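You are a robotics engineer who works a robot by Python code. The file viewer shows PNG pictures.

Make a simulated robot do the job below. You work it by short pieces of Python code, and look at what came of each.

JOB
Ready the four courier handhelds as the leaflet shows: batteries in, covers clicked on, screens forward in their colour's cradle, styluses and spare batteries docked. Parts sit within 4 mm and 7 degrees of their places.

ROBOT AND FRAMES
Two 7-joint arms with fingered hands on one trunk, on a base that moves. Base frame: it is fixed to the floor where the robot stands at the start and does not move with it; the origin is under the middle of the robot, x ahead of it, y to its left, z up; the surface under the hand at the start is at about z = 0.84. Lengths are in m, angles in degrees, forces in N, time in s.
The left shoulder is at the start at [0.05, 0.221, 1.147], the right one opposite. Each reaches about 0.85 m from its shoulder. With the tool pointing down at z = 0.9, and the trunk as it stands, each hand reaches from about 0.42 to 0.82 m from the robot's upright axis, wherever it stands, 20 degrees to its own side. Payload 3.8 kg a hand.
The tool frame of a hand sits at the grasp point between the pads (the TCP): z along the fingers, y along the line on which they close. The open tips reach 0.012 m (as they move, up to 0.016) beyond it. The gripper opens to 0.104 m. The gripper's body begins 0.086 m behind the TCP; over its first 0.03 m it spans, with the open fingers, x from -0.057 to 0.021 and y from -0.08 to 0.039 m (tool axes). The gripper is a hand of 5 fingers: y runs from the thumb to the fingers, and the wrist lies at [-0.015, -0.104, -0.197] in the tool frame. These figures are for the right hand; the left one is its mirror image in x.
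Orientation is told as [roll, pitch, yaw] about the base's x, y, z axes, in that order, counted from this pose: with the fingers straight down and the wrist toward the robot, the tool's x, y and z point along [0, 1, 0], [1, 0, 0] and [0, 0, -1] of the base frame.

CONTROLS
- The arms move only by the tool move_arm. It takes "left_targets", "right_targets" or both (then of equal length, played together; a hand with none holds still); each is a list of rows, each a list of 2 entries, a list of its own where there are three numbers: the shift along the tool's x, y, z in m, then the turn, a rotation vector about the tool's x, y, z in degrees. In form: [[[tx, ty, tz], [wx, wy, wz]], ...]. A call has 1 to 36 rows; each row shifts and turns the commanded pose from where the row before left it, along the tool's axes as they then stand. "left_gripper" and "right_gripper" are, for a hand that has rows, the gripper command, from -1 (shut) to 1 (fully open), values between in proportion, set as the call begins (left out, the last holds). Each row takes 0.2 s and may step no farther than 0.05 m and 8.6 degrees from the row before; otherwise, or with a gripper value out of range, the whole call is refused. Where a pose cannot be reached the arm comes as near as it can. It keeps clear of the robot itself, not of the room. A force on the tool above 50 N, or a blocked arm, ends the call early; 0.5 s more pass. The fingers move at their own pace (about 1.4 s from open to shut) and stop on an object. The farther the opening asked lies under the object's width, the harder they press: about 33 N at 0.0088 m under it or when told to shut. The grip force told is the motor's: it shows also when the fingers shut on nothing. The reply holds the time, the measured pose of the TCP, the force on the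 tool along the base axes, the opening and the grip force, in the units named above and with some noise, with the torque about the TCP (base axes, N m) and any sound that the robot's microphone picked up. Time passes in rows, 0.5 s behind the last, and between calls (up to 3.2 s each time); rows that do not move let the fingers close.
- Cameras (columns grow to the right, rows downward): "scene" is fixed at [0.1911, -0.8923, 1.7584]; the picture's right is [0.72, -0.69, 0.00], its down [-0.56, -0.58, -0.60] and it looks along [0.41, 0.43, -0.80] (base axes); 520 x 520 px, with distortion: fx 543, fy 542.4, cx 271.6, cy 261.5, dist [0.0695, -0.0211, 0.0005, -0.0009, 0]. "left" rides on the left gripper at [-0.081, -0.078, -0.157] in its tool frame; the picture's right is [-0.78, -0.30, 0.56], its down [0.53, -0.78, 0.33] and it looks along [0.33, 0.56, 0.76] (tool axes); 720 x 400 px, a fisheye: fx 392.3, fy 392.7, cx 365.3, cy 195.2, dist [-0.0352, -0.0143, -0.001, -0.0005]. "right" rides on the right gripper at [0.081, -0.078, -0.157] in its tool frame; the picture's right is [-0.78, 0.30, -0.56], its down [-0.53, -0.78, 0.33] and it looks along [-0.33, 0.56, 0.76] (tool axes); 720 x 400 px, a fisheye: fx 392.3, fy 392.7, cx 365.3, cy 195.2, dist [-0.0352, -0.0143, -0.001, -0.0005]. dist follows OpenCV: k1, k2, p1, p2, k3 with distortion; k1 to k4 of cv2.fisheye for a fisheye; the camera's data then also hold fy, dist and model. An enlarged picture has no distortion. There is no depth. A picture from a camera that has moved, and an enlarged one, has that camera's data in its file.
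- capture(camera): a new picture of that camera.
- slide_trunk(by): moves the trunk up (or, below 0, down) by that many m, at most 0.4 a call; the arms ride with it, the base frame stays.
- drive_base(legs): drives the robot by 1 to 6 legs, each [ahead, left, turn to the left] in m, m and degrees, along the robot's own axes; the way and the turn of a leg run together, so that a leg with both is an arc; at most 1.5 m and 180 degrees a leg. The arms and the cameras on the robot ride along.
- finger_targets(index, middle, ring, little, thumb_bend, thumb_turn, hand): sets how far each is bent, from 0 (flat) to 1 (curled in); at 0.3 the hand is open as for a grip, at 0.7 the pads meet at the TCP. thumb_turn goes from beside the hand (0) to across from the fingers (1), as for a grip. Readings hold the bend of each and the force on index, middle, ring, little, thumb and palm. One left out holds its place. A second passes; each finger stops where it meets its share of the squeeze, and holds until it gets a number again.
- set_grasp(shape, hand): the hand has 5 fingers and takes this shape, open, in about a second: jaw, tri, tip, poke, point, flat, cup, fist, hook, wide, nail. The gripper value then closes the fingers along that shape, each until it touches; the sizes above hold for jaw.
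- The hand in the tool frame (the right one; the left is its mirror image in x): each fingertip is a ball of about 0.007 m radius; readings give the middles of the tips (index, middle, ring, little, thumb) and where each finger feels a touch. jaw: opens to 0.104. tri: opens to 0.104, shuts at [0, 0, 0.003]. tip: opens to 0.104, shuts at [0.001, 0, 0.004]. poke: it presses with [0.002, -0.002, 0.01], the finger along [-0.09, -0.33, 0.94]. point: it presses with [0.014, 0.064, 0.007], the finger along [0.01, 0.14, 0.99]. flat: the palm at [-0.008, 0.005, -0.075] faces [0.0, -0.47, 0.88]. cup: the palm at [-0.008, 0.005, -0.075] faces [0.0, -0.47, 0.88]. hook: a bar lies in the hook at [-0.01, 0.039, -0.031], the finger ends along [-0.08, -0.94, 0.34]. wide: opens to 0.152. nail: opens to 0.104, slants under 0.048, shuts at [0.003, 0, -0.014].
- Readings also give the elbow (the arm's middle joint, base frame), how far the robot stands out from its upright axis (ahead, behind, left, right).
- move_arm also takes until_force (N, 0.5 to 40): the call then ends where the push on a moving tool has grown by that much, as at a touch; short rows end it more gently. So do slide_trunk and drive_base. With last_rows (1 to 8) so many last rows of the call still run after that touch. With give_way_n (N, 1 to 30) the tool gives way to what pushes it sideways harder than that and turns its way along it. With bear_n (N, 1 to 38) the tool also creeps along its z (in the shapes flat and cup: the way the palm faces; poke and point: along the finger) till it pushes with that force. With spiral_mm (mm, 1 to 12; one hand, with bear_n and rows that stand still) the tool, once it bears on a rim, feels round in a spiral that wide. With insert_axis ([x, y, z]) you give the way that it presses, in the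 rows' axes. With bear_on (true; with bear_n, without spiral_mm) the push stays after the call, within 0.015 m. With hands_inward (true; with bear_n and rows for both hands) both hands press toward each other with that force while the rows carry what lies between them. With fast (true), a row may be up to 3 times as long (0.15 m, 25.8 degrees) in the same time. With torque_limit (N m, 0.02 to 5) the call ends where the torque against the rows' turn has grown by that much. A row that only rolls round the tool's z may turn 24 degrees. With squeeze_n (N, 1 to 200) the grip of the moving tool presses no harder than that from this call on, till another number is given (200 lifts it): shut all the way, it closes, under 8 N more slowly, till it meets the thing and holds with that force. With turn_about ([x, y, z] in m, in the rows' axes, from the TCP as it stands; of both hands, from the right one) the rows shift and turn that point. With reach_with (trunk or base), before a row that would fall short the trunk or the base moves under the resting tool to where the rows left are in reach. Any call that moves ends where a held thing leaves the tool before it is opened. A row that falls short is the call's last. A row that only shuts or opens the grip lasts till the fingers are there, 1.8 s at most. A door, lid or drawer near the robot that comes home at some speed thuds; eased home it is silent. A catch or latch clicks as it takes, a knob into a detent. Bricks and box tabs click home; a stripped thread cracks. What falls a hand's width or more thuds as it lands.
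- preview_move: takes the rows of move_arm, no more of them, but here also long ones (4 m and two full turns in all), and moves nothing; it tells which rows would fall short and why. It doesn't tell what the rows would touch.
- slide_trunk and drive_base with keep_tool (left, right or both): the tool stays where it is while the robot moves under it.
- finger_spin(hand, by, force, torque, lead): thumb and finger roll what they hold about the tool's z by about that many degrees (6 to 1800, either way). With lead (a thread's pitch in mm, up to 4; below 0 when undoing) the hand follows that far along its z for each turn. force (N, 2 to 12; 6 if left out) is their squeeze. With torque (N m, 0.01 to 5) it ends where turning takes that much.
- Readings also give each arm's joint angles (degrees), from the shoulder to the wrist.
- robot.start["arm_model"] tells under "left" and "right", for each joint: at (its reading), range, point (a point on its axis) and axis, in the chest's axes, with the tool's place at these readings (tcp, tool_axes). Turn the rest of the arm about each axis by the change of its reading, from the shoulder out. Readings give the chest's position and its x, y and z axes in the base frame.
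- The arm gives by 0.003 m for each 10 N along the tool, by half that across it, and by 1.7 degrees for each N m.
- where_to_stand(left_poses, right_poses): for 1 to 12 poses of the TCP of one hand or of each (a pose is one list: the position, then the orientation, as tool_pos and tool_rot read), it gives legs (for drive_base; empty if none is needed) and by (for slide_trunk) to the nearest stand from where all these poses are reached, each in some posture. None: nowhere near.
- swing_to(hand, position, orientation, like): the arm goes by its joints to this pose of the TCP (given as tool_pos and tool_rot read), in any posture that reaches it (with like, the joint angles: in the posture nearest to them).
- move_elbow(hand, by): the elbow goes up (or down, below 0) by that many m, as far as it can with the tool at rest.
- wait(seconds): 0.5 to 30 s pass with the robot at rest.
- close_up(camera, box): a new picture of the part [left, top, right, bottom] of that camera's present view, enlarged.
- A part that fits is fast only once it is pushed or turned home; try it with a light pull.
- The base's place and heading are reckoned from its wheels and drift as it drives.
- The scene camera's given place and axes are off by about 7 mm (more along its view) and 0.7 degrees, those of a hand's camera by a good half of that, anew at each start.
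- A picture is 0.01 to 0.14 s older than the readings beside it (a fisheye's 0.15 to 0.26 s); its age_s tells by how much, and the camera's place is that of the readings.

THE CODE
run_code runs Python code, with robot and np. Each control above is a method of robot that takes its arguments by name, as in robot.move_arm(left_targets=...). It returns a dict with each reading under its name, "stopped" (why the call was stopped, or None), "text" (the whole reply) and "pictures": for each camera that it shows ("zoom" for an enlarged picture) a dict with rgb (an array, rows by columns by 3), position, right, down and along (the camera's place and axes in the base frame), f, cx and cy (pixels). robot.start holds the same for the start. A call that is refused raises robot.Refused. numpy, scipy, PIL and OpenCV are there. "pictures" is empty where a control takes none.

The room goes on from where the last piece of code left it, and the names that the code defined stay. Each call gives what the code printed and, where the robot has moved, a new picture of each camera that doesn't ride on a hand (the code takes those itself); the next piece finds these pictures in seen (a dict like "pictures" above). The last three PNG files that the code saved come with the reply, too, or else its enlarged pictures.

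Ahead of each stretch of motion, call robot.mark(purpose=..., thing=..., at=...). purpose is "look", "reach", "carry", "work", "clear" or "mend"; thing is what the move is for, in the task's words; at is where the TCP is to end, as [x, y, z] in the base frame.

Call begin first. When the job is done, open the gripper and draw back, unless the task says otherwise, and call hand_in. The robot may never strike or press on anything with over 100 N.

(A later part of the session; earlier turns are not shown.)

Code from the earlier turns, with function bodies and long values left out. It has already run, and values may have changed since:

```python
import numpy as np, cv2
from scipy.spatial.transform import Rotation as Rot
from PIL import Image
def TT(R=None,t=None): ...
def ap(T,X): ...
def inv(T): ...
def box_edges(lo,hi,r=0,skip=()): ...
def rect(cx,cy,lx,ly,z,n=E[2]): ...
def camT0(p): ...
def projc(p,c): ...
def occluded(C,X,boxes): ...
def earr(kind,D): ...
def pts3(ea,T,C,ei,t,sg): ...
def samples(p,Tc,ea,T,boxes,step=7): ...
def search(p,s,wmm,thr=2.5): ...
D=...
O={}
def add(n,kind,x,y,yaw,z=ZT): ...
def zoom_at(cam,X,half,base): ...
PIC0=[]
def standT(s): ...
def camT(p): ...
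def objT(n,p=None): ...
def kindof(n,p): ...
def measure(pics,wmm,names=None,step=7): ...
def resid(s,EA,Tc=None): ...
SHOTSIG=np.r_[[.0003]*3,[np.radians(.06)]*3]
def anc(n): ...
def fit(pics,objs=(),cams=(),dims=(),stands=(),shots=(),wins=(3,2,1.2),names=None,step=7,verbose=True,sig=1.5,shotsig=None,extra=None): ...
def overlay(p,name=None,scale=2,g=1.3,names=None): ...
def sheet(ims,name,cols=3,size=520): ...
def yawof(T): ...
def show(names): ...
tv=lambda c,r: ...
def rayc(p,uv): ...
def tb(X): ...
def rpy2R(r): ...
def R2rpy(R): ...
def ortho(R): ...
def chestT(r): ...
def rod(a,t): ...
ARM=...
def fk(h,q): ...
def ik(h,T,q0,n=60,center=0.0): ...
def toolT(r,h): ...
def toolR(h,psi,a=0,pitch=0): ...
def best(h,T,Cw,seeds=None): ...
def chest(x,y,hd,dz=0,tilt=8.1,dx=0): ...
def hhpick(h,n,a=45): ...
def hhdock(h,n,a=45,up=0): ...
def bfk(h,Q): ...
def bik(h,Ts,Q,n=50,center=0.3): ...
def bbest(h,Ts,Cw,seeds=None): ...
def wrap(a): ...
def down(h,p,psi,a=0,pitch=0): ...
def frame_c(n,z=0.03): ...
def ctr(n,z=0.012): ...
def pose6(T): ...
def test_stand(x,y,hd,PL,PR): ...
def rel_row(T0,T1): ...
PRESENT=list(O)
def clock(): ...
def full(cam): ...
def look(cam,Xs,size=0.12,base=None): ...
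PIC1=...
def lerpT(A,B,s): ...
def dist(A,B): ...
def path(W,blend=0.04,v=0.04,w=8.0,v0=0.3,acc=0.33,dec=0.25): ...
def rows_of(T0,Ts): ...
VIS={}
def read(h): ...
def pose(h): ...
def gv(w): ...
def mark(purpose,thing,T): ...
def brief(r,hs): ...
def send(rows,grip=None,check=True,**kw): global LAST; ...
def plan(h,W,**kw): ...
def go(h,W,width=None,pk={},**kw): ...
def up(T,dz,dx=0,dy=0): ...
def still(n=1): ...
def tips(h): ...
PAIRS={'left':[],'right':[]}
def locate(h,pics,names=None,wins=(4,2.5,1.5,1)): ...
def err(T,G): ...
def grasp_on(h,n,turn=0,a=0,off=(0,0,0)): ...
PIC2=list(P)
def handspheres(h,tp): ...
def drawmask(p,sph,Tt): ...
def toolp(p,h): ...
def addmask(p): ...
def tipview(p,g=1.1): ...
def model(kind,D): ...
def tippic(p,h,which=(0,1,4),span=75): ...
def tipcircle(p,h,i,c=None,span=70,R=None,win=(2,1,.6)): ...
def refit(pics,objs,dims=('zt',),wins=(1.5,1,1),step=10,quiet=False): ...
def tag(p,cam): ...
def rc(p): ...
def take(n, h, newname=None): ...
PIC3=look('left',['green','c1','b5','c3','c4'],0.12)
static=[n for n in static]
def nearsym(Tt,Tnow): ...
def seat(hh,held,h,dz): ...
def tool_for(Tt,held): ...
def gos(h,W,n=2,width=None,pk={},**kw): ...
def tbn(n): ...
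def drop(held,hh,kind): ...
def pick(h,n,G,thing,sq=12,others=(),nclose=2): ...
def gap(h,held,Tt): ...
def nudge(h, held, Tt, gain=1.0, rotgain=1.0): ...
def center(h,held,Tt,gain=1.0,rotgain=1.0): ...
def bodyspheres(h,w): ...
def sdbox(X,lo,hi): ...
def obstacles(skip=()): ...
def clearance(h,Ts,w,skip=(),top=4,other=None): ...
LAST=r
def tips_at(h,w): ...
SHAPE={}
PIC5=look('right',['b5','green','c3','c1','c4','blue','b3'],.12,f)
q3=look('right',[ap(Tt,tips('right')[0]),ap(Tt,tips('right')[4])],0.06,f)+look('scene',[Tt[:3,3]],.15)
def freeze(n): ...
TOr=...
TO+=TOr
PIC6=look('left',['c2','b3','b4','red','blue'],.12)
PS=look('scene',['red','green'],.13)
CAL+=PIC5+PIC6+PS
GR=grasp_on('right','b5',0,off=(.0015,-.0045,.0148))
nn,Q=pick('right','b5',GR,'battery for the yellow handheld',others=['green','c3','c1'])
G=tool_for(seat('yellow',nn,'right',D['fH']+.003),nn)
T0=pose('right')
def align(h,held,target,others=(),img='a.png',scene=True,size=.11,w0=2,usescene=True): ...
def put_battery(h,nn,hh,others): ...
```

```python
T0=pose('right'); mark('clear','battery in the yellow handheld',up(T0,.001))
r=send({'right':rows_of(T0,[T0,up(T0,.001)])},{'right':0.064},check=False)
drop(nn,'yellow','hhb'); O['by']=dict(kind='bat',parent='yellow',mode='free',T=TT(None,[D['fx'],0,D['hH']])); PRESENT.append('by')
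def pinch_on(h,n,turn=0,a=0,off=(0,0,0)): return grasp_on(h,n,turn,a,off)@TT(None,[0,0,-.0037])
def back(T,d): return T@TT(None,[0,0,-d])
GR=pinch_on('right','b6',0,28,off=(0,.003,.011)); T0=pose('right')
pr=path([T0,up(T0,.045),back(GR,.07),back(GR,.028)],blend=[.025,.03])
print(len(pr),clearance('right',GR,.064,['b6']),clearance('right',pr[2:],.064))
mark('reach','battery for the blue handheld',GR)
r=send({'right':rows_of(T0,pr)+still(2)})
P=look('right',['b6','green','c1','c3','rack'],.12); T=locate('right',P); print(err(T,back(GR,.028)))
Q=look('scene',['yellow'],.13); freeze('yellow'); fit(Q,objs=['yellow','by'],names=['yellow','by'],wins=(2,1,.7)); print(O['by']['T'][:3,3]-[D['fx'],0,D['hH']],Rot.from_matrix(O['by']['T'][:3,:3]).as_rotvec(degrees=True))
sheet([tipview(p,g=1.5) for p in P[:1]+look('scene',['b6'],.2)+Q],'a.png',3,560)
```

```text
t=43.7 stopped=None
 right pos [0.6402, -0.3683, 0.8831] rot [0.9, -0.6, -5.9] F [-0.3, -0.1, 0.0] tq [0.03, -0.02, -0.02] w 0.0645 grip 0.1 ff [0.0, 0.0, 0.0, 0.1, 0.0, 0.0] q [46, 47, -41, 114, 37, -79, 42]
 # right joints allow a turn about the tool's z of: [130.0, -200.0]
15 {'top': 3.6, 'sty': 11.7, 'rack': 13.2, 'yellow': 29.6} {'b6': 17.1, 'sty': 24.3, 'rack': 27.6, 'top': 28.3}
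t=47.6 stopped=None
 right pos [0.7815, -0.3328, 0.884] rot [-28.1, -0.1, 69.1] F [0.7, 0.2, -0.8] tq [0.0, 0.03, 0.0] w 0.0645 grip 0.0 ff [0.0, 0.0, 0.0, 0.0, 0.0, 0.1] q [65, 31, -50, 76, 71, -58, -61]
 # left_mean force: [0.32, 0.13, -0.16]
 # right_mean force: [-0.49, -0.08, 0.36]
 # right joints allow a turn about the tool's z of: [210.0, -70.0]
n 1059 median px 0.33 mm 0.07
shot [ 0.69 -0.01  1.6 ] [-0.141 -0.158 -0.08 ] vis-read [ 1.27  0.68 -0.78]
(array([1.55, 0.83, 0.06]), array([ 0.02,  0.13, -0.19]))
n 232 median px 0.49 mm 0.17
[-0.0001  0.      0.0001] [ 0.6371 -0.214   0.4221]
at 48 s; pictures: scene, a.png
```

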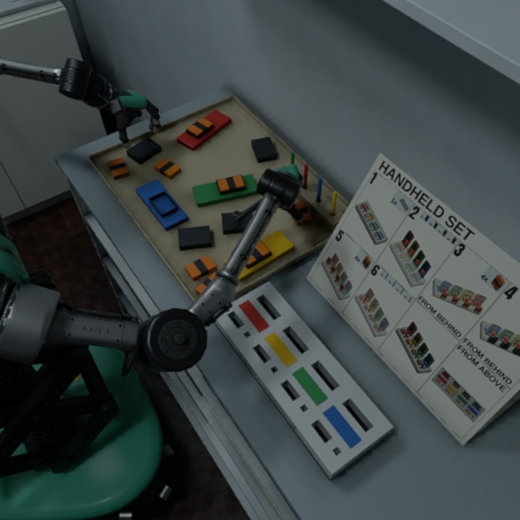

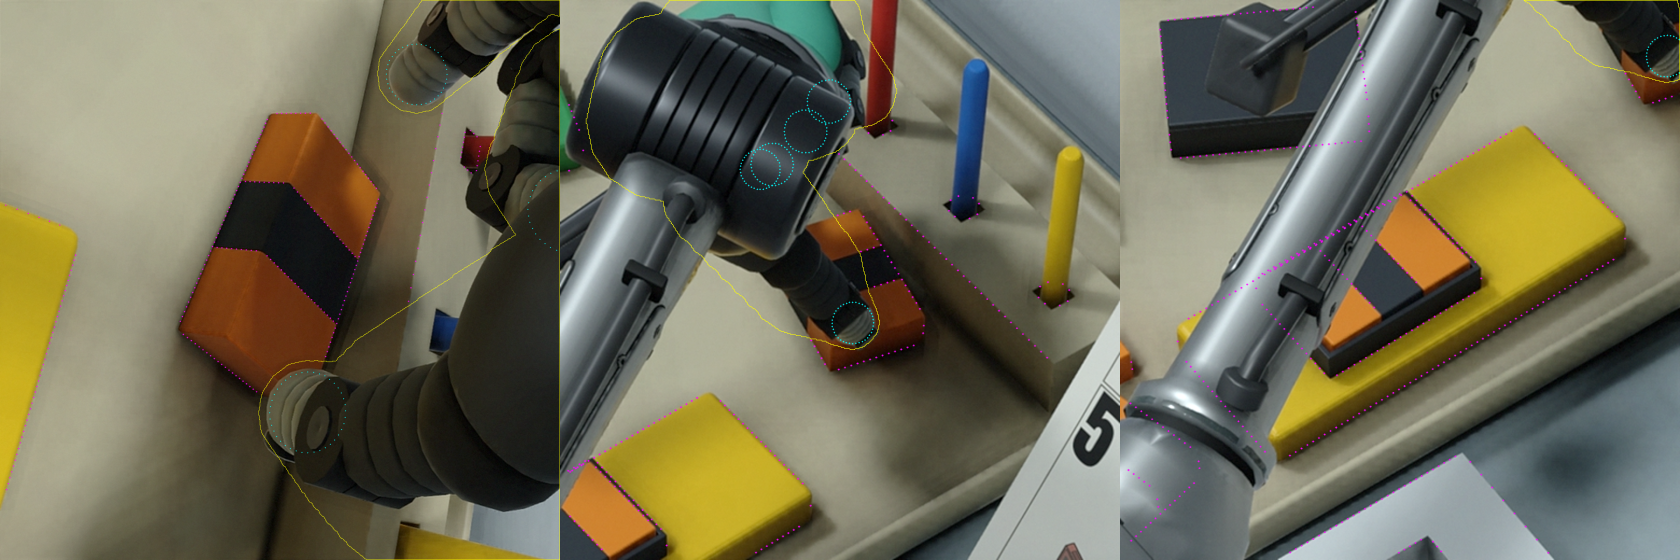

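```python
def pick(h,n,G,thing,sq=12,others=(),nclose=1,via=None):
    mark('reach',thing,G)
    r=go(h,[via if via is not None else back(G,.010),G],pk=dict(v=.014,blend=.008))
    if r['stopped']: raise RuntimeError('stopped')
    r=send({h:still(nclose)},{h:0.0},check=False,squeeze_n=sq)
    f=full(h); P=look(h,[n]+list(others),.11,f)
    for p in P: p['skip']=[n]
    locate(h,P); nn=take(n,h); Q=look(h,[nn],.1)
    fit(Q,objs=[nn],names=[nn],wins=(3,2,1,.7)); print('in hand',O[nn]['T'][:3,3],'moved',err(pose(h)@O[nn]['T'],objT(n)))
    return nn,Q
nn,Q=pick('right','b6',GR,'battery for the blue handheld',others=['green','c1','c3'])
assert 0.045<LAST['right_width']<0.058
G=tool_for(seat('blue',nn,'right',D['fH']+.003),nn); T0=pose('right')
pr=path([T0,up(T0,.058,-.02),up(G,.024),G],blend=[.03,.016],v=.035)
print(clearance('right',pr,.056,other=('left',pose('left'),.065)))
mark('carry','battery into the blue handheld',up(G,-.007))
r=send({'right':rows_of(T0,pr)+still(2)})
P,Q=align('right',nn,'blue',['b3','green','c4']); e=gap('right',nn,seat('blue',nn,'right',D['fH']))
```

```text
t=48.8 stopped=None
 right pos [0.7925, -0.338, 0.8583] rot [-28.1, -0.1, 69.1] F [-0.5, -0.5, -0.1] tq [0.02, -0.02, 0.01] w 0.0645 grip 0.1 ff [0.0, 0.0, 0.0, 0.1, 0.1, 0.1] q [64, 29, -50, 70, 72, -56, -65]
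 # right joints allow a turn about the tool's z of: [200.0, -60.0]
t=50.1 stopped=None
 right pos [0.7924, -0.3379, 0.8584] rot [-28.1, -0.1, 69.1] F [1.1, 0.2, 0.0] tq [0.01, -0.02, -0.01] w 0.0501 grip 11.9 ff [11.7, 0.1, 0.0, 0.0, 11.5, 0.0] q [64, 29, -50, 70, 72, -56, -65]
 # left_mean force: [0.24, 0.07, -0.1]
 # right_mean force: [-0.1, -0.07, 0.12]
 # right_touch: [[0.0008, 0.0283, 0.0043], -, -, -, [-0.0002, -0.028, 0.0027]]
 # right joints allow a turn about the tool's z of: [200.0, -60.0]
n 668 median px 0.40 mm 0.07
shot [0.69 0.22 0.58] [-0.117 -0.112 -0.153] vis-read [ 0.77 -0.1   0.69]
n 160 median px 0.34 mm 0.05
in hand [ 0.0028 -0.0008  0.0151] moved (array([-0.81, -1.1 ,  0.26]), array([-0.06, -0.32, -0.4 ]))
{'blue': 7.9, 'top': 13.4, 'sty': 14.8, 'rack': 17.4}
t=53.5 stopped=None
 right pos [0.5807, -0.1185, 0.8909] rot [-27.6, -0.1, 82.4] F [0.0, 0.4, -1.1] tq [0.0, 0.0, -0.01] w 0.0500 grip 11.9 ff [11.5, 0.1, 0.1, 0.1, 11.6, 0.1] q [56, 32, -62, 121, 49, -65, -26]
 # left_mean force: [0.13, -0.15, 0.12]
 # right_mean force: [0.03, -0.38, -0.58]
 # right_touch: [[-0.0005, 0.0277, 0.004], -, -, -, [-0.0001, -0.028, 0.0029]]
 # right joints allow a turn about the tool's z of: [130.0, -190.0]
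n 843 median px 0.76 mm 0.12
shot [ 0.86 -0.14  0.33] [-0.248 -0.152 -0.185] vis-read [ 1.17  1.34 -1.11]
n 195 median px 0.33 mm 0.06
err mm/deg (array([-1.52,  0.68,  3.4 ]), array([-0.12,  1.26,  0.59])) in hand [ 0.0032 -0.0009  0.0149]
at 54 s; pictures: scene, a.png
```

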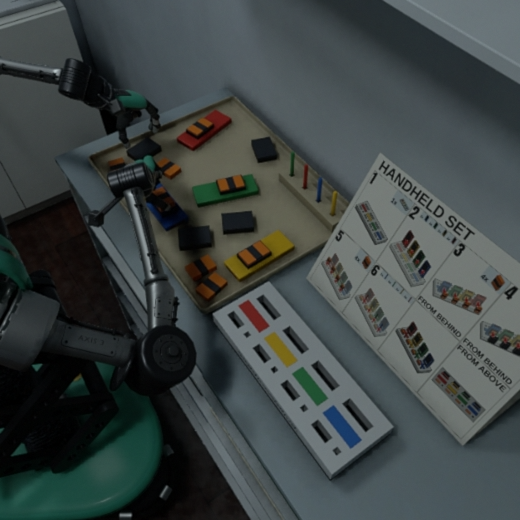

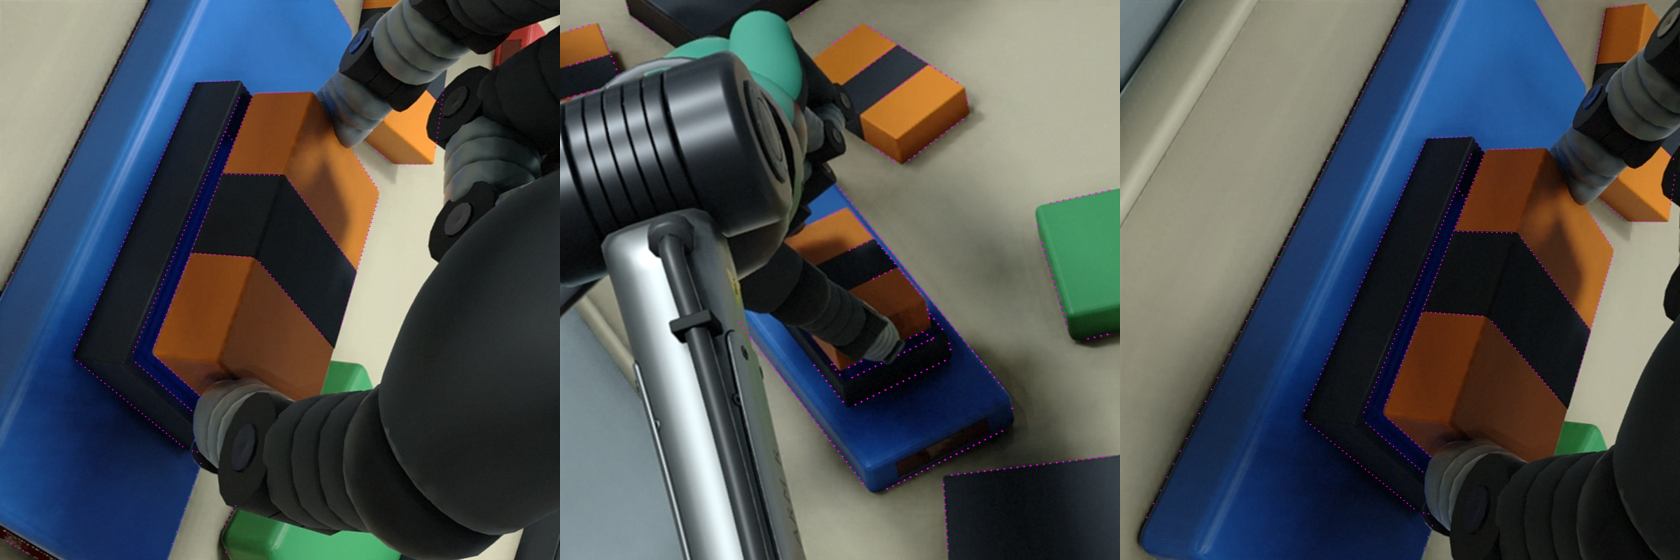

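```python
print(put_battery('right',nn,'blue',['b3','green','c4']))
```

```text
t=54.4 stopped=None
 right pos [0.5827, -0.1187, 0.8878] rot [-28.7, -0.3, 81.6] F [0.0, -0.2, 0.1] tq [0.0, -0.01, -0.01] w 0.0500 grip 12.4 ff [11.5, 0.0, 0.0, 0.0, 11.6, 0.0] q [55, 32, -63, 122, 47, -64, -26]
 # left_mean force: [0.16, -0.21, 0.24]
 # right_mean force: [0.46, -0.16, -0.46]
 # right_touch: [[-0.0001, 0.0282, 0.0041], -, -, -, [-0.0003, -0.0269, 0.0032]]
 # right joints allow a turn about the tool's z of: [130.0, -200.0]
n 857 median px 0.75 mm 0.12
shot [ 2.51 -0.05  2.01] [-0.057 -0.193 -0.127] vis-read [ 1.24  0.7  -0.1 ]
n 196 median px 0.31 mm 0.05
err mm/deg (array([ 0.91, -0.14,  1.32]), array([ 0.09,  0.26, -0.14])) in hand [ 0.0031 -0.0009  0.015 ]
not centred
False
at 54 s; pictures: scene, a.png
```

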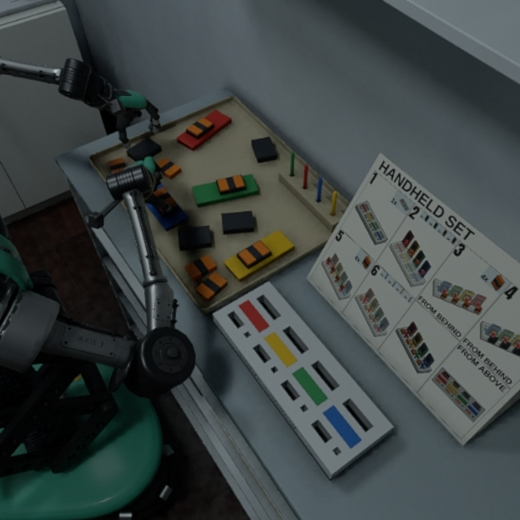

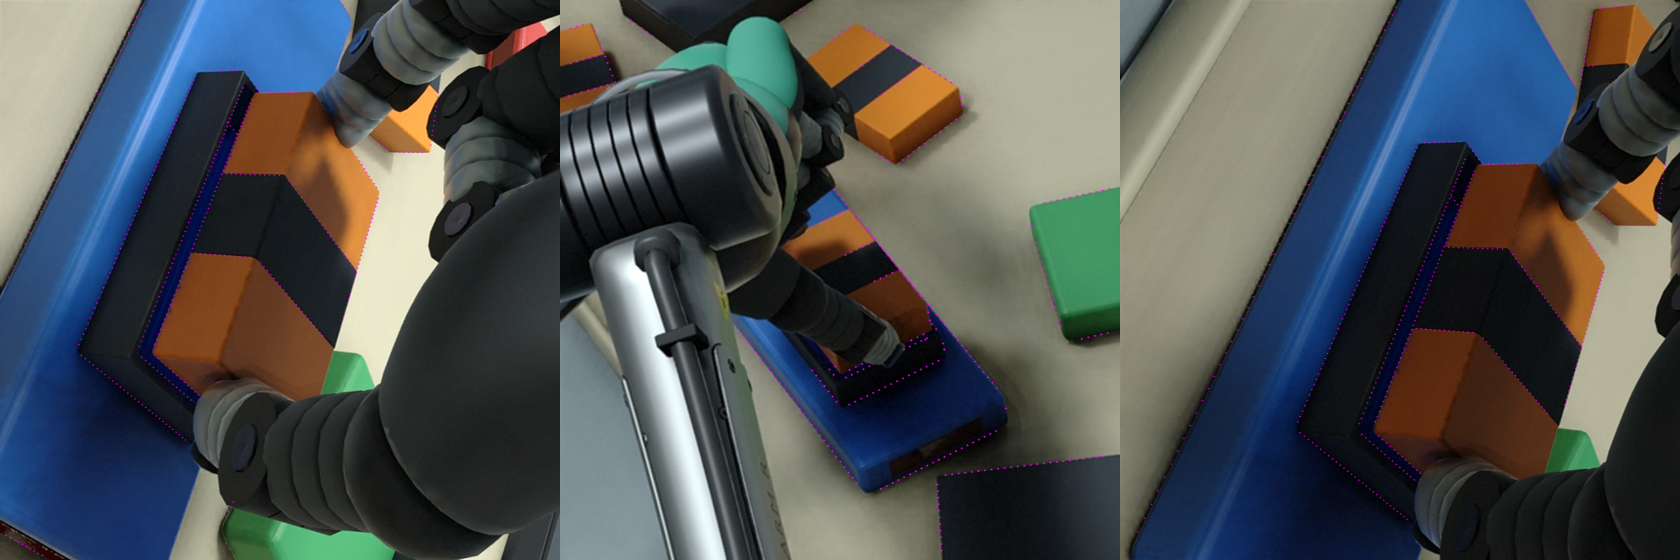

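```python
h='right'; rim=lambda dz: seat('blue',nn,h,D['fH']+dz)
T0=pose(h); G=nudge(h,nn,rim(.0011),.8,0)
r=send({h:rows_of(T0,[G,up(G,-.0005)]+[up(G,-d) for d in(.0025,.0045,.006)])+still(1)},until_force=2.5)
P,Q=align(h,nn,'blue',['b3','green','c4'],w0=1); e=gap(h,nn,rim(0))
```

```text
t=55.8 stopped=None
 right pos [0.5817, -0.1192, 0.8822] rot [-28.8, -0.3, 81.5] F [-0.6, 0.3, -1.4] tq [0.02, 0.01, 0.02] w 0.0500 grip 12.2 ff [11.5, 0.1, 0.1, 0.0, 11.6, 0.0] q [54, 32, -63, 121, 46, -64, -26]
 # right_touch: [[0.0005, 0.0285, 0.0038], -, -, -, [0.0, -0.0286, 0.003]]
 # right joints allow a turn about the tool's z of: [130.0, -200.0]
n 774 median px 1.46 mm 0.23
shot [2.4  0.86 0.67] [-0.182 -0.245 -0.145] vis-read [1.64 1.11 0.22]
n 121 median px 0.21 mm 0.03
err mm/deg (array([-1.08, -0.84, -3.22]), array([-0.58,  0.18, -0.19])) in hand [ 0.0038 -0.0017  0.0138]
at 56 s; pictures: scene, a.png
```

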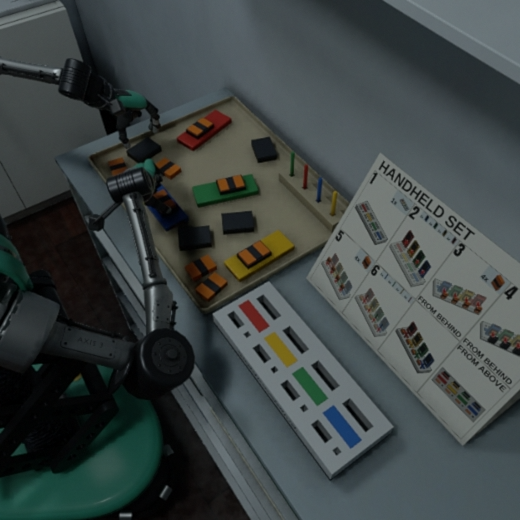

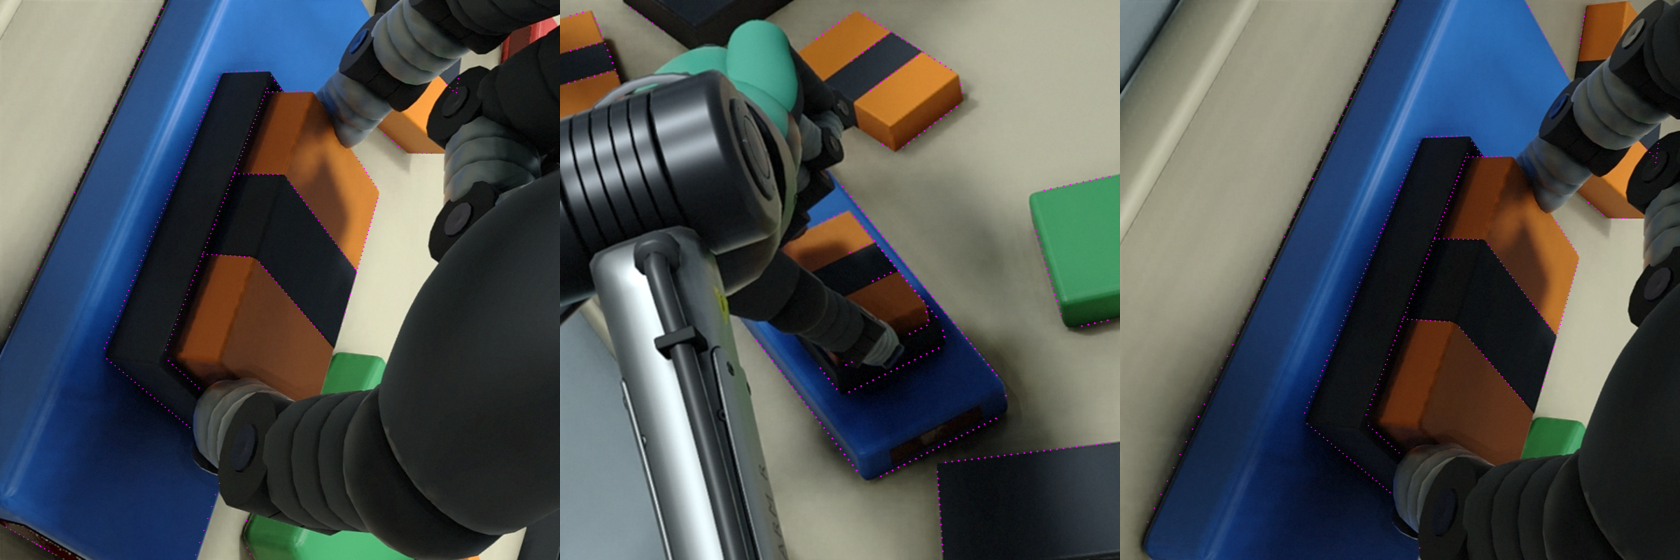

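```python
T0=pose('right'); mark('clear','battery in the blue handheld',up(T0,.001))
r=send({'right':rows_of(T0,[T0,up(T0,.001)])},{'right':0.064},check=False)
drop(nn,'blue','hhb'); O['bb']=dict(kind='bat',parent='blue',mode='free',T=TT(None,[D['fx'],0,D['hH']])); PRESENT.append('bb')
P=look('left',['c2','b3','b4','red'],.12); locate('left',P,names=['c2','b3','b4','red','br'])
GL=grasp_on('left','c2',0,off=(.001,0,.016)); GR=grasp_on('right','c3',0,off=(0,0,.016)); SHAPE['right']='tri'
print(clearance('left',GL,.076,['c2']),clearance('right',GR,.076,['c3']),clearance('right',grasp_on('right','c4',0,off=(0,0,.016)),.076,['c4','c3'])); SHAPE={}
TL=pose('left'); TR=pose('right')
pr=path([TR,up(TR,.045),up(GR,.07),up(GR,.045)],blend=[.025,.02]); pl=path([TL,up(GL,.02),GL],v=.007,blend=.01)
pl=[TL]*2+pl
print(len(pr),len(pl),clearance('right',pr[2:],.064,other=('left',TL,.076)))
mark('reach','cover for the red handheld',GL)
r=send({'left':rows_of(TL,pl),'right':rows_of(TR,pr)},{'left':.076})
P=look('left',['c2','b3','b4','red'],.12); T=locate('left',P); print(err(T,GL))
Q=look('scene',['blue','yellow'],.13); R_=look('right',['blue','green','c3','c4'],.12); locate('right',R_,names=['green','bg','c3','c4','b3'])
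freeze('blue'); fit(Q[:1]+R_[:1],objs=['blue','bb'],names=['blue','bb'],wins=(2,1,.7)); print(O['bb']['T'][:3,3]-[D['fx'],0,D['hH']],Rot.from_matrix(O['bb']['T'][:3,:3]).as_rotvec(degrees=True))
sheet([overlay(p,g=1.5) for p in P[:1]+Q[:1]+R_[:1]],'a.png',3,560)
```

```text
t=57.5 stopped=None
 right pos [0.5814, -0.1189, 0.8812] rot [-28.8, -0.3, 81.7] F [0.0, -0.8, -0.2] tq [0.02, -0.01, -0.01] w 0.0640 grip 0.0 ff [0.1, 0.1, 0.0, 0.0, 0.1, 0.0] q [54, 32, -63, 121, 46, -64, -26]
 # right joints allow a turn about the tool's z of: [130.0, -200.0]
n 1299 median px 0.25 mm 0.05
shot [-0.83 -1.53  0.79] [-0.007 -0.052  0.029] vis-read [ 1.67  0.1  -0.26]
{'b4': 3.6, 'top': 4.0, 'rim': 15.7, 'red': 26.3} {'top': 4.0, 'c4': 6.4, 'by': 29.8, 'yellow': 29.9} {'top': 4.0, 'rim': 16.6, 'blue': 25.2, 'b7': 30.1}
19 11 {'c3': 32.9, 'c4': 38.6, 'bb': 42.8, 'blue': 45.8}
t=61.8 stopped=None
 left pos [0.6642, 0.0684, 0.8597] rot [0.1, -0.3, 4.6] F [-0.3, -0.1, -0.2] tq [-0.01, 0.0, -0.01] w 0.0772 grip 0.1 ff [0.0, 0.0, 0.1, 0.1, 0.0, 0.0] q [52, 69, -57, 126, 36, -77, 72]
 right pos [0.678, -0.2656, 0.908] rot [-0.1, -0.3, -36.6] F [0.7, -0.4, -1.1] tq [-0.01, -0.01, 0.0] w 0.0641 grip 0.1 ff [0.1, 0.0, 0.0, 0.0, 0.0, 0.0] q [51, 12, -43, 101, 4, -109, 63]
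 # left joints allow a turn about the tool's z of: [230.0, -100.0]
 # right joints allow a turn about the tool's z of: [10.0, -180.0]
n 977 median px 0.35 mm 0.07
shot [-0.03 -0.68  0.35] [ 0.033 -0.035 -0.12 ] vis-read [ 2.62 -0.03  0.7 ]
(array([0.4 , 0.31, 0.23]), array([ 0.07, -0.4 ,  0.2 ]))
n 630 median px 0.21 mm 0.05
shot [ 2.49 -0.43  0.71] [ 0.151 -0.018  0.129] vis-read [ 0.   -0.89 -1.96]
n 170 median px 0.21 mm 0.09
[-0.0002 -0.0009 -0.0002] [ 1.0233 -0.8667 -0.0772]
at 62 s; pictures: scene, a.png
```

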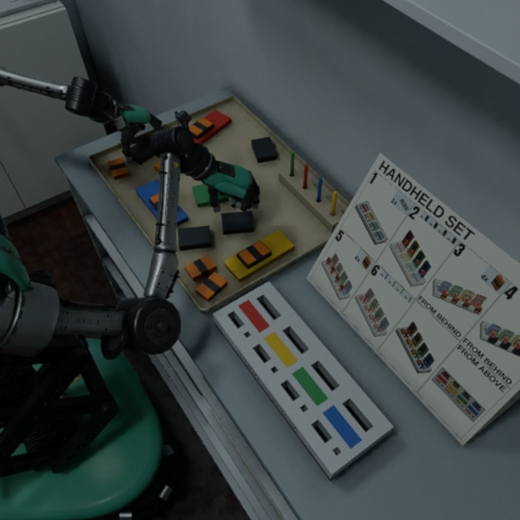

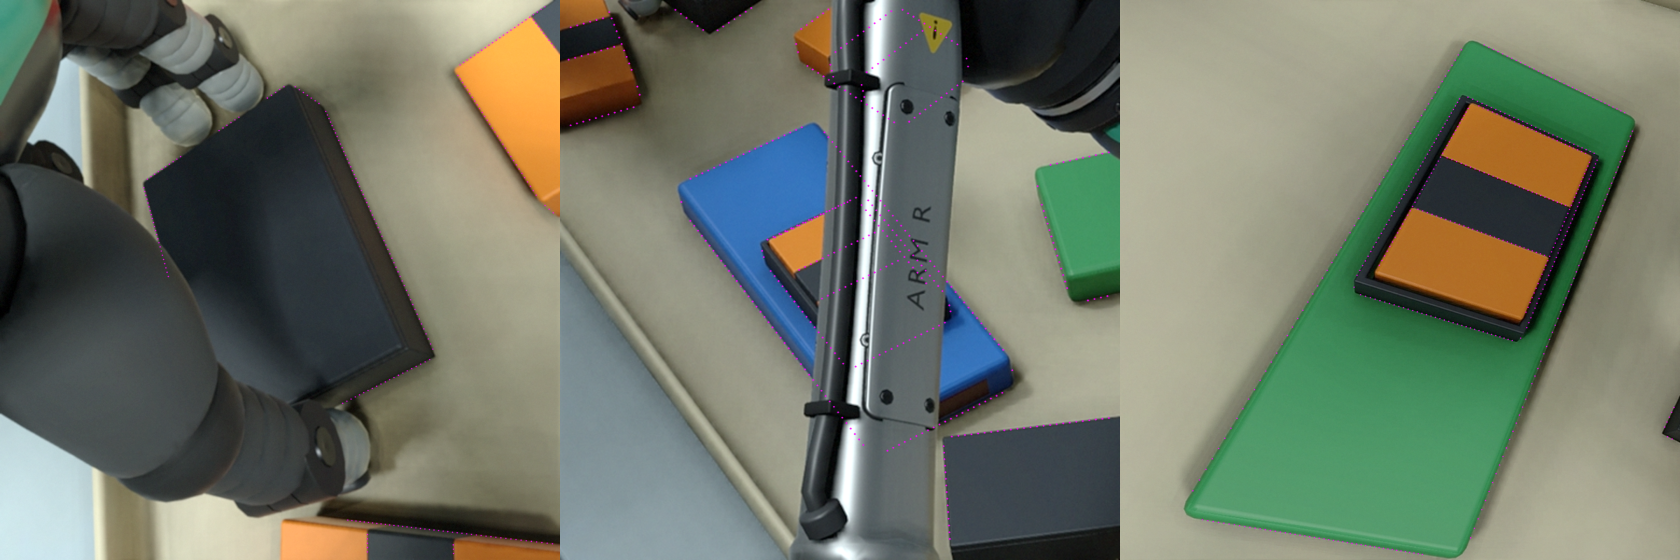

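```python
def close_on(h,n,sq,others,nclose=1,scene=True):
    r=send({h:still(nclose)},{h:0.0},check=False,squeeze_n=sq)
    f=full(h); P=look(h,[n]+list(others),.11,f)
    for p in P: p['skip']=[n]
    locate(h,P); nn=take(n,h); Q=look(h,[nn],.11)+(look('scene',[nn],.12) if scene else [])
    fit(Q,objs=[nn],names=[nn],wins=(3,2,1,.7)); print('in hand',O[nn]['T'][:3,3],'moved',err(pose(h)@O[nn]['T'],objT(n)))
    return nn,Q
nn,Q=close_on('left','c2',20,['b3','red','b4'])
assert 0.055<LAST['left_width']<0.07
G=tool_for(seat('red',nn,'left',D['bH']+.003),nn); T0=pose('left')
mark('carry','cover onto the red handheld',up(G,-.017))
r=gos('left',[up(T0,.055),up(G,.018),G],pk=dict(blend=[.025,.012],v=.03),n=3)
P,Q=align('left',nn,'red',['c1','green','b3']); e=gap('left',nn,seat('red',nn,'left',D['bH']))
```

```text
t=63.3 stopped=None
 left pos [0.6643, 0.0685, 0.8596] rot [0.1, -0.3, 4.6] F [0.3, -0.2, -0.2] tq [0.01, -0.01, 0.01] w 0.0632 grip 19.7 ff [9.8, 9.4, 0.1, 0.0, 19.1, 0.0] q [52, 69, -57, 126, 36, -77, 72]
 # left_mean force: [-0.01, -0.14, 0.26]
 # left_touch: [[-0.0095, 0.0331, 0.0036], [0.0087, 0.0331, 0.0039], -, -, [0.0002, -0.0346, 0.0032]]
 # right_mean force: [0.0, -0.09, -0.2]
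 # left joints allow a turn about the tool's z of: [230.0, -100.0]
n 795 median px 0.37 mm 0.07
shot [-0.11 -0.7   0.23] [ 0.025 -0.028 -0.119] vis-read [ 2.46 -0.01  0.83]
n 143 median px 0.17 mm 0.03
in hand [-0.0008 -0.0005  0.0157] moved (array([ 1.04, -0.35,  0.53]), array([-0.4 ,  0.18,  0.19]))
t=66.0 stopped=None
 left pos [0.8085, 0.0256, 0.8901] rot [0.7, -0.6, 7.4] F [0.3, 0.4, -0.2] tq [-0.01, 0.03, -0.01] w 0.0630 grip 20.5 ff [9.6, 9.3, 0.1, 0.0, 19.0, 0.0] q [68, 45, -59, 92, 37, -79, 58]
 # left_mean force: [0.57, -0.12, -0.37]
 # left_touch: [[-0.0093, 0.0325, 0.0041], [0.0088, 0.0327, 0.0043], -, -, [-0.0001, -0.0353, 0.0027]]
 # right_mean force: [-0.09, 0.26, 0.35]
 # left joints allow a turn about the tool's z of: [110.0, -100.0]
n 431 median px 0.77 mm 0.17
shot [ 0.96 -0.01  0.02] [-0.122 -0.01  -0.055] vis-read [0.61 0.84 1.59]
n 151 median px 0.16 mm 0.03
err mm/deg (array([-0.3 , -0.26,  1.05]), array([ 0.62, -0.14, -0.16])) in hand [-0.0004 -0.0006  0.016 ]
at 66 s; pictures: scene, a.png
```

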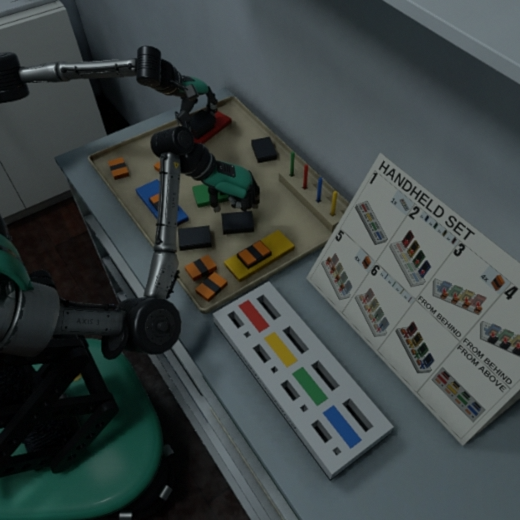

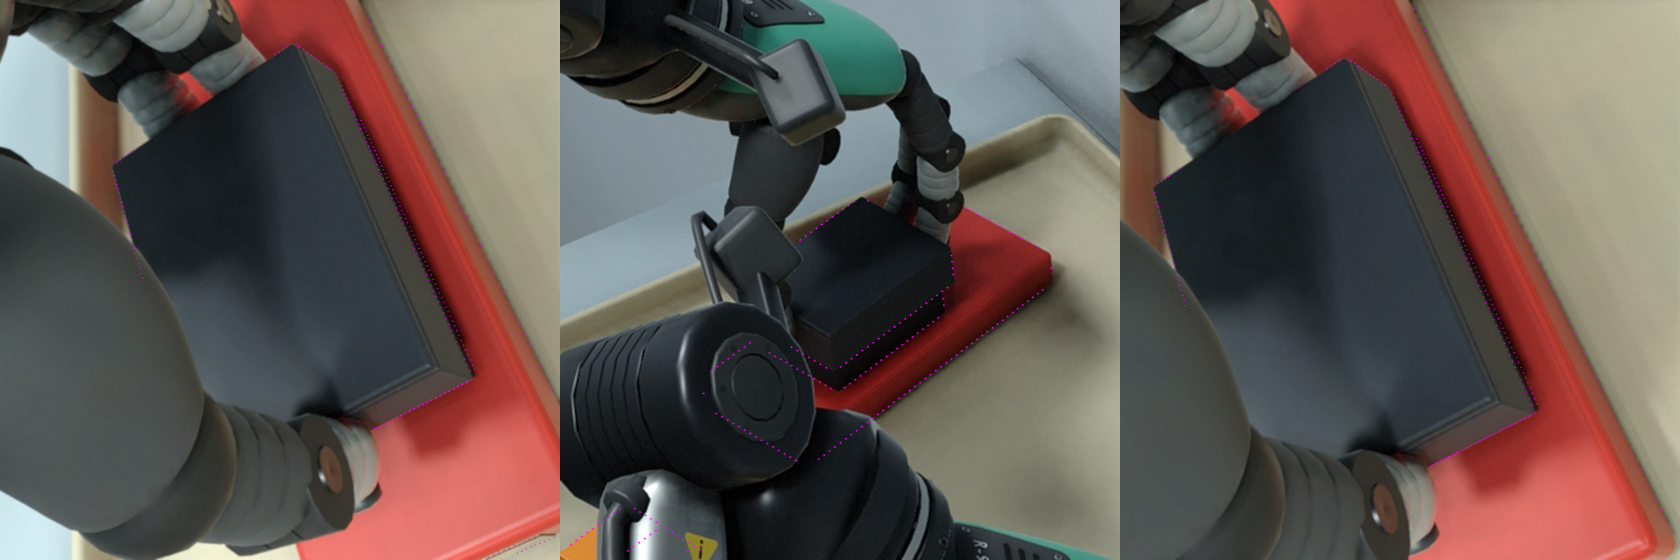

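```python
def perobj(res):
    d={}
    for a,s in enumerate(res['M']): d.setdefault((s['pic']['cam'],s['obj']),[]).extend(np.abs(res['e'][res['idx'][a]:res['idx'][a+1]])/s['pic']['f']*s['dep']*1000)
    print({k:(len(v),round(float(np.median(v)),2)) for k,v in d.items()})
f=full('left'); Image.fromarray(tipview(f)).save('b.png')
rT=objT('red')
P2_=look('left',[ap(rT,[-.06,-.02,.01]),ap(rT,[.06,.02,.01]),'c1','green','b3',nn],.1,f)
res=fit(P2_+Q[1:],objs=[nn],shots=[f['shot']],wins=(2,1,.7),shotsig=SHOTSIG*5); perobj(res)
VIS['left']=(clock(),toolp(f,'left'))
for p in Q[1:]: p['tool']['left']=inv(standT(1))@pose('left')
e=gap('left',nn,seat('red',nn,'left',D['bH']))
sheet([overlay(p,g=1.5) for p in P2_],'a.png',3,520)
```

```text
n 786 median px 0.32 mm 0.07
{('left', 'red'): (255, 0.33), ('left', 'c2h'): (231, 0.03), ('left', 'c1'): (170, 0.05), ('scene', 'red'): (76, 0.1), ('scene', 'b3'): (18, 0.39), ('scene', 'c2h'): (36, 0.13)}
err mm/deg (array([-0.25, -0.29,  0.64]), array([ 0.65, -0.37, -0.18])) in hand [-0.0004 -0.0005  0.016 ]
at 66 s; pictures: b.png, a.png
```

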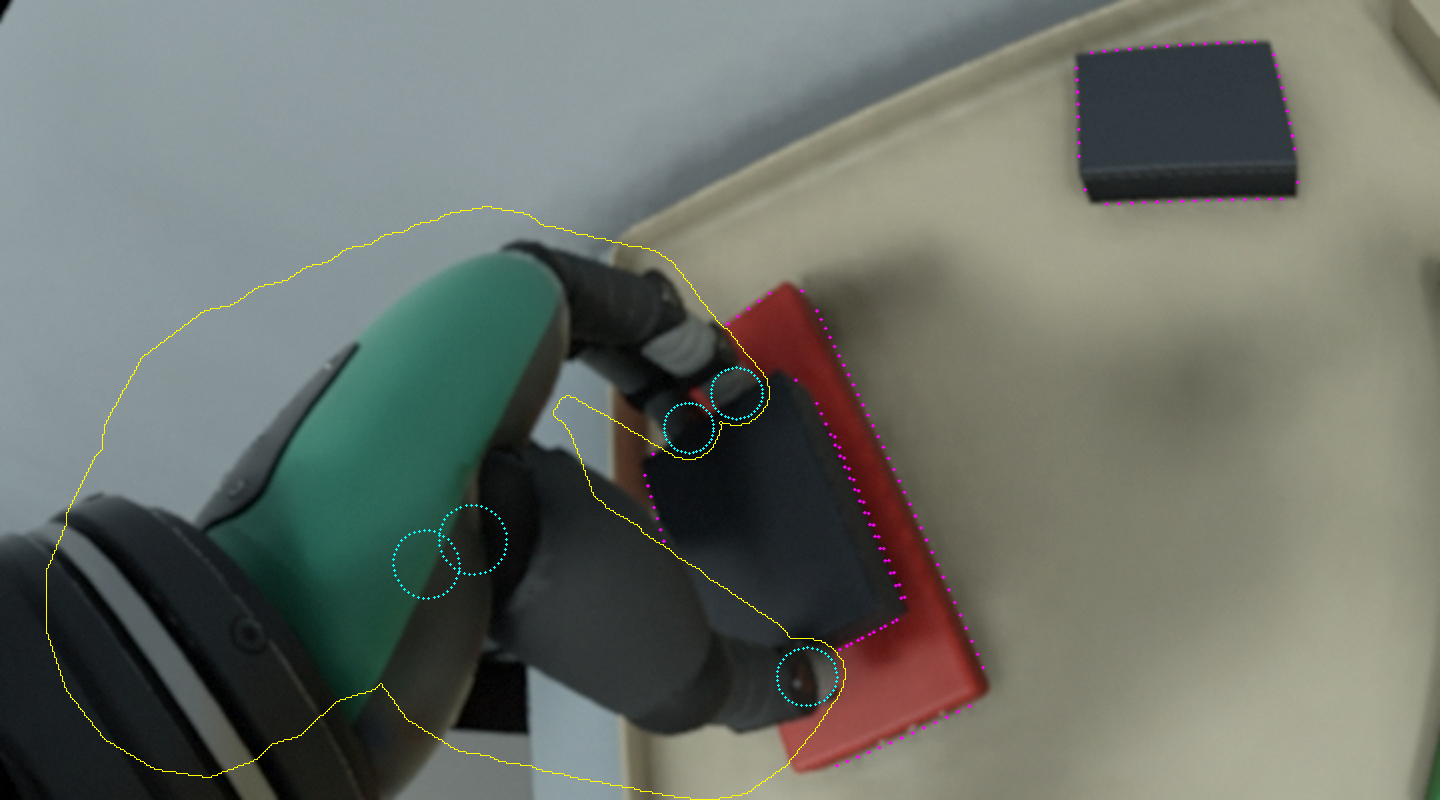

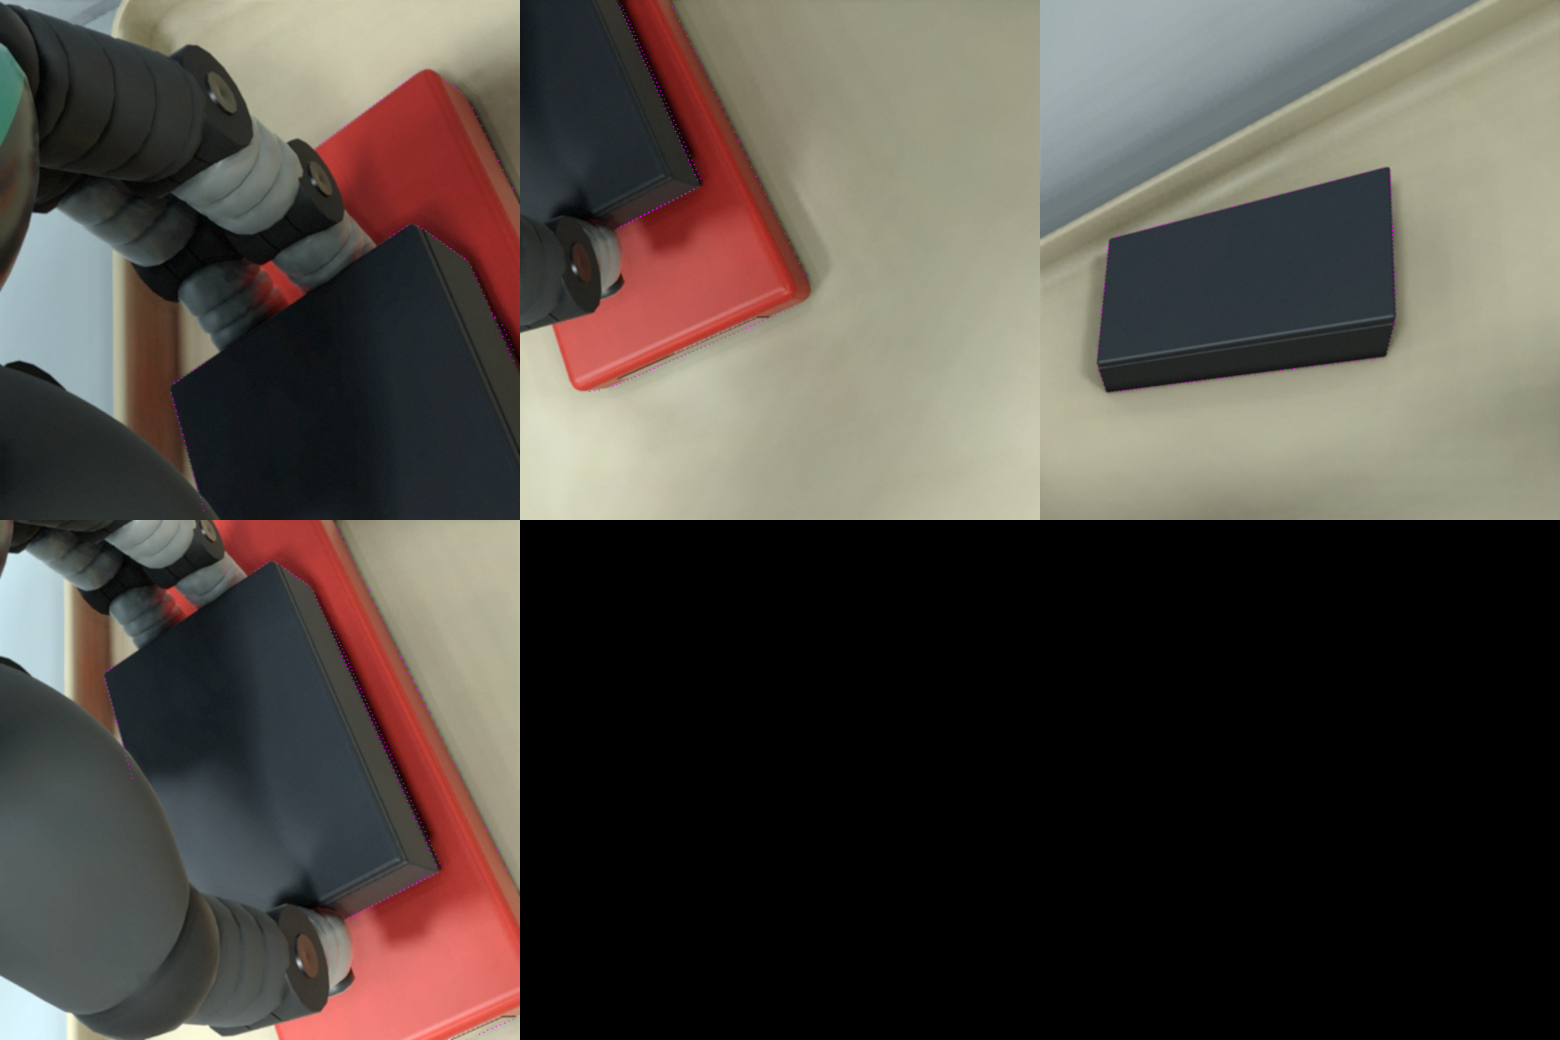

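```python
h='left'; T0=pose(h); G=nudge(h,nn,seat('red',nn,h,D['bH']-.001),.5,.7)
mark('work','cover onto the red handheld',up(G,-.013))
r=send({h:rows_of(T0,[G]+[up(G,-d) for d in(.002,.005,.008,.011,.013,.015)])+still(1)},until_force=5)
P,Q=align(h,nn,'red',['c1'],w0=1); e=gap(h,nn,seat('red',nn,h,0))
```

```text
t=67.8 stopped=None
 left pos [0.8097, 0.0277, 0.8755] rot [0.3, 0.0, 7.6] F [0.9, 0.3, 2.4] tq [0.01, 0.03, 0.02] w 0.0630 grip 19.3 ff [9.7, 9.7, 0.1, 0.1, 19.2, 0.0] q [66, 44, -59, 91, 36, -78, 59]
 # left_touch: [[-0.009, 0.0335, 0.0039], [0.0097, 0.0333, 0.004], -, -, [-0.0003, -0.035, 0.0026]]
 # left joints allow a turn about the tool's z of: [110.0, -100.0]
n 296 median px 0.45 mm 0.10
shot [ 0.17 -0.59  0.04] [-0.169 -0.112 -0.198] vis-read [-1.13 -1.24  2.42]
n 152 median px 0.28 mm 0.05
err mm/deg (array([-0.38,  0.22,  0.28]), array([ 0.33, -1.43, -0.51])) in hand [0.0001 0.0001 0.0171]
at 68 s; pictures: scene, a.png
```

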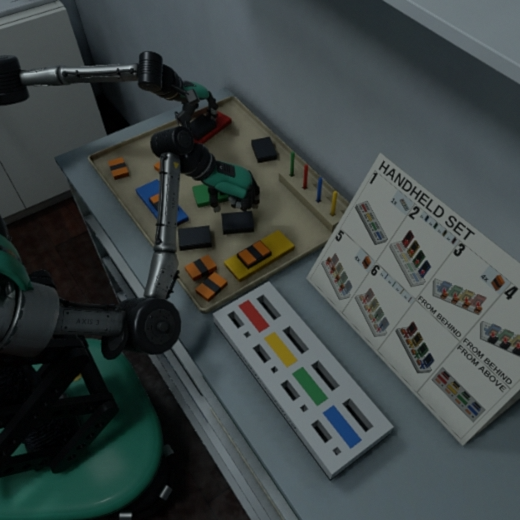

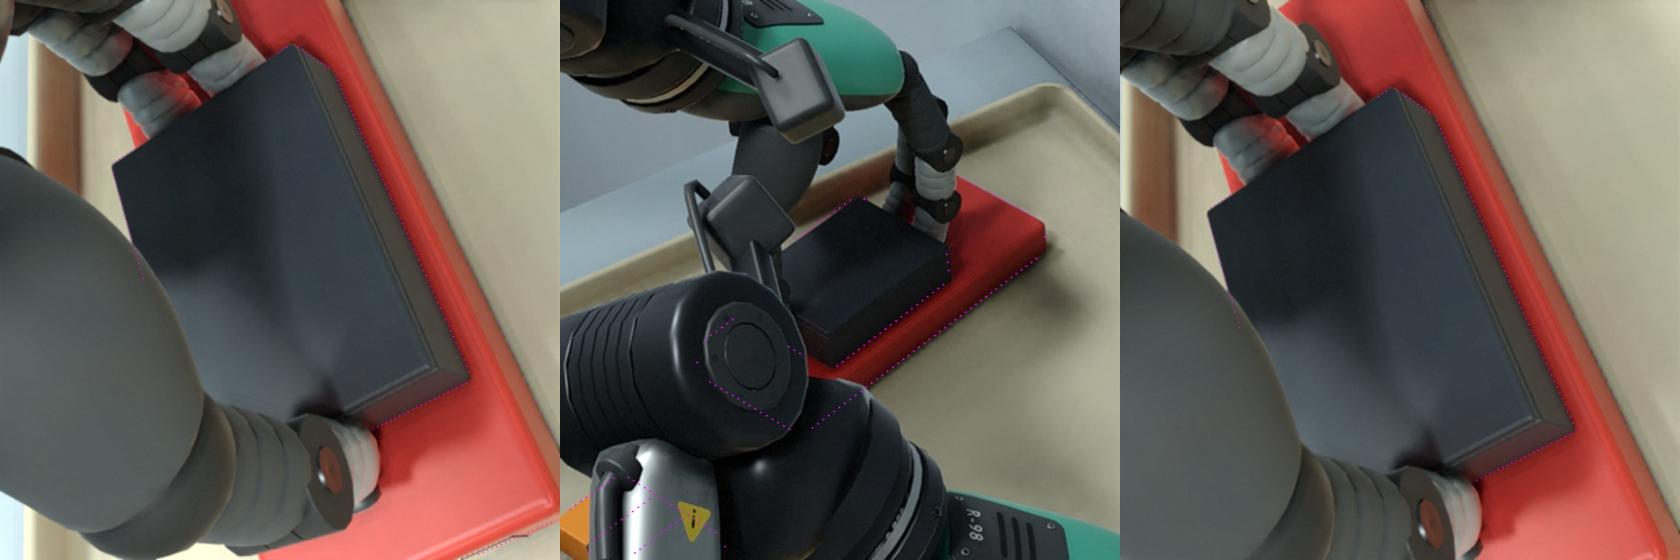

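```python
T0=pose(h); mark('work','cover onto the red handheld',up(T0,-.001))
r=send({h:rows_of(T0,[up(T0,-.0015*i) for i in range(1,5)])+still(1)},until_force=14)
print([k for k in r if not k.startswith(('left','right'))])
P,Q=align(h,nn,'red',['c1'],w0=1); e=gap(h,nn,seat('red',nn,h,0))
```

```text
t=69.0 stopped=None
 left pos [0.81, 0.0267, 0.8753] rot [0.0, -0.3, 7.6] F [0.1, 0.9, 9.6] tq [0.01, -0.03, 0.03] w 0.0628 grip 19.8 ff [9.2, 9.7, 0.0, 0.0, 19.6, 0.1] q [66, 44, -59, 91, 36, -77, 59]
 # left_touch: [[-0.0086, 0.033, 0.0041], [0.009, 0.0332, 0.0031], -, -, [0.0004, -0.0372, 0.0033]]
 # left joints allow a turn about the tool's z of: [110.0, -100.0]
 # heard: snap
['stopped', 'text', 'clock', 'trunk travel left (down, up)', 'robot x, y, heading', 'stands out', 'chest position', 'chest axes', 'heard', 'pictures']
n 292 median px 0.35 mm 0.08
shot [ 0.83 -0.71 -1.38] [-0.078  0.036 -0.172] vis-read [-0.85  0.24  0.97]
n 74 median px 0.64 mm 0.11
err mm/deg (array([ 0.2 ,  0.61, -1.08]), array([ 0.5 , -1.75, -0.01])) in hand [0.0001 0.     0.0168]
at 69 s; pictures: scene, a.png
```

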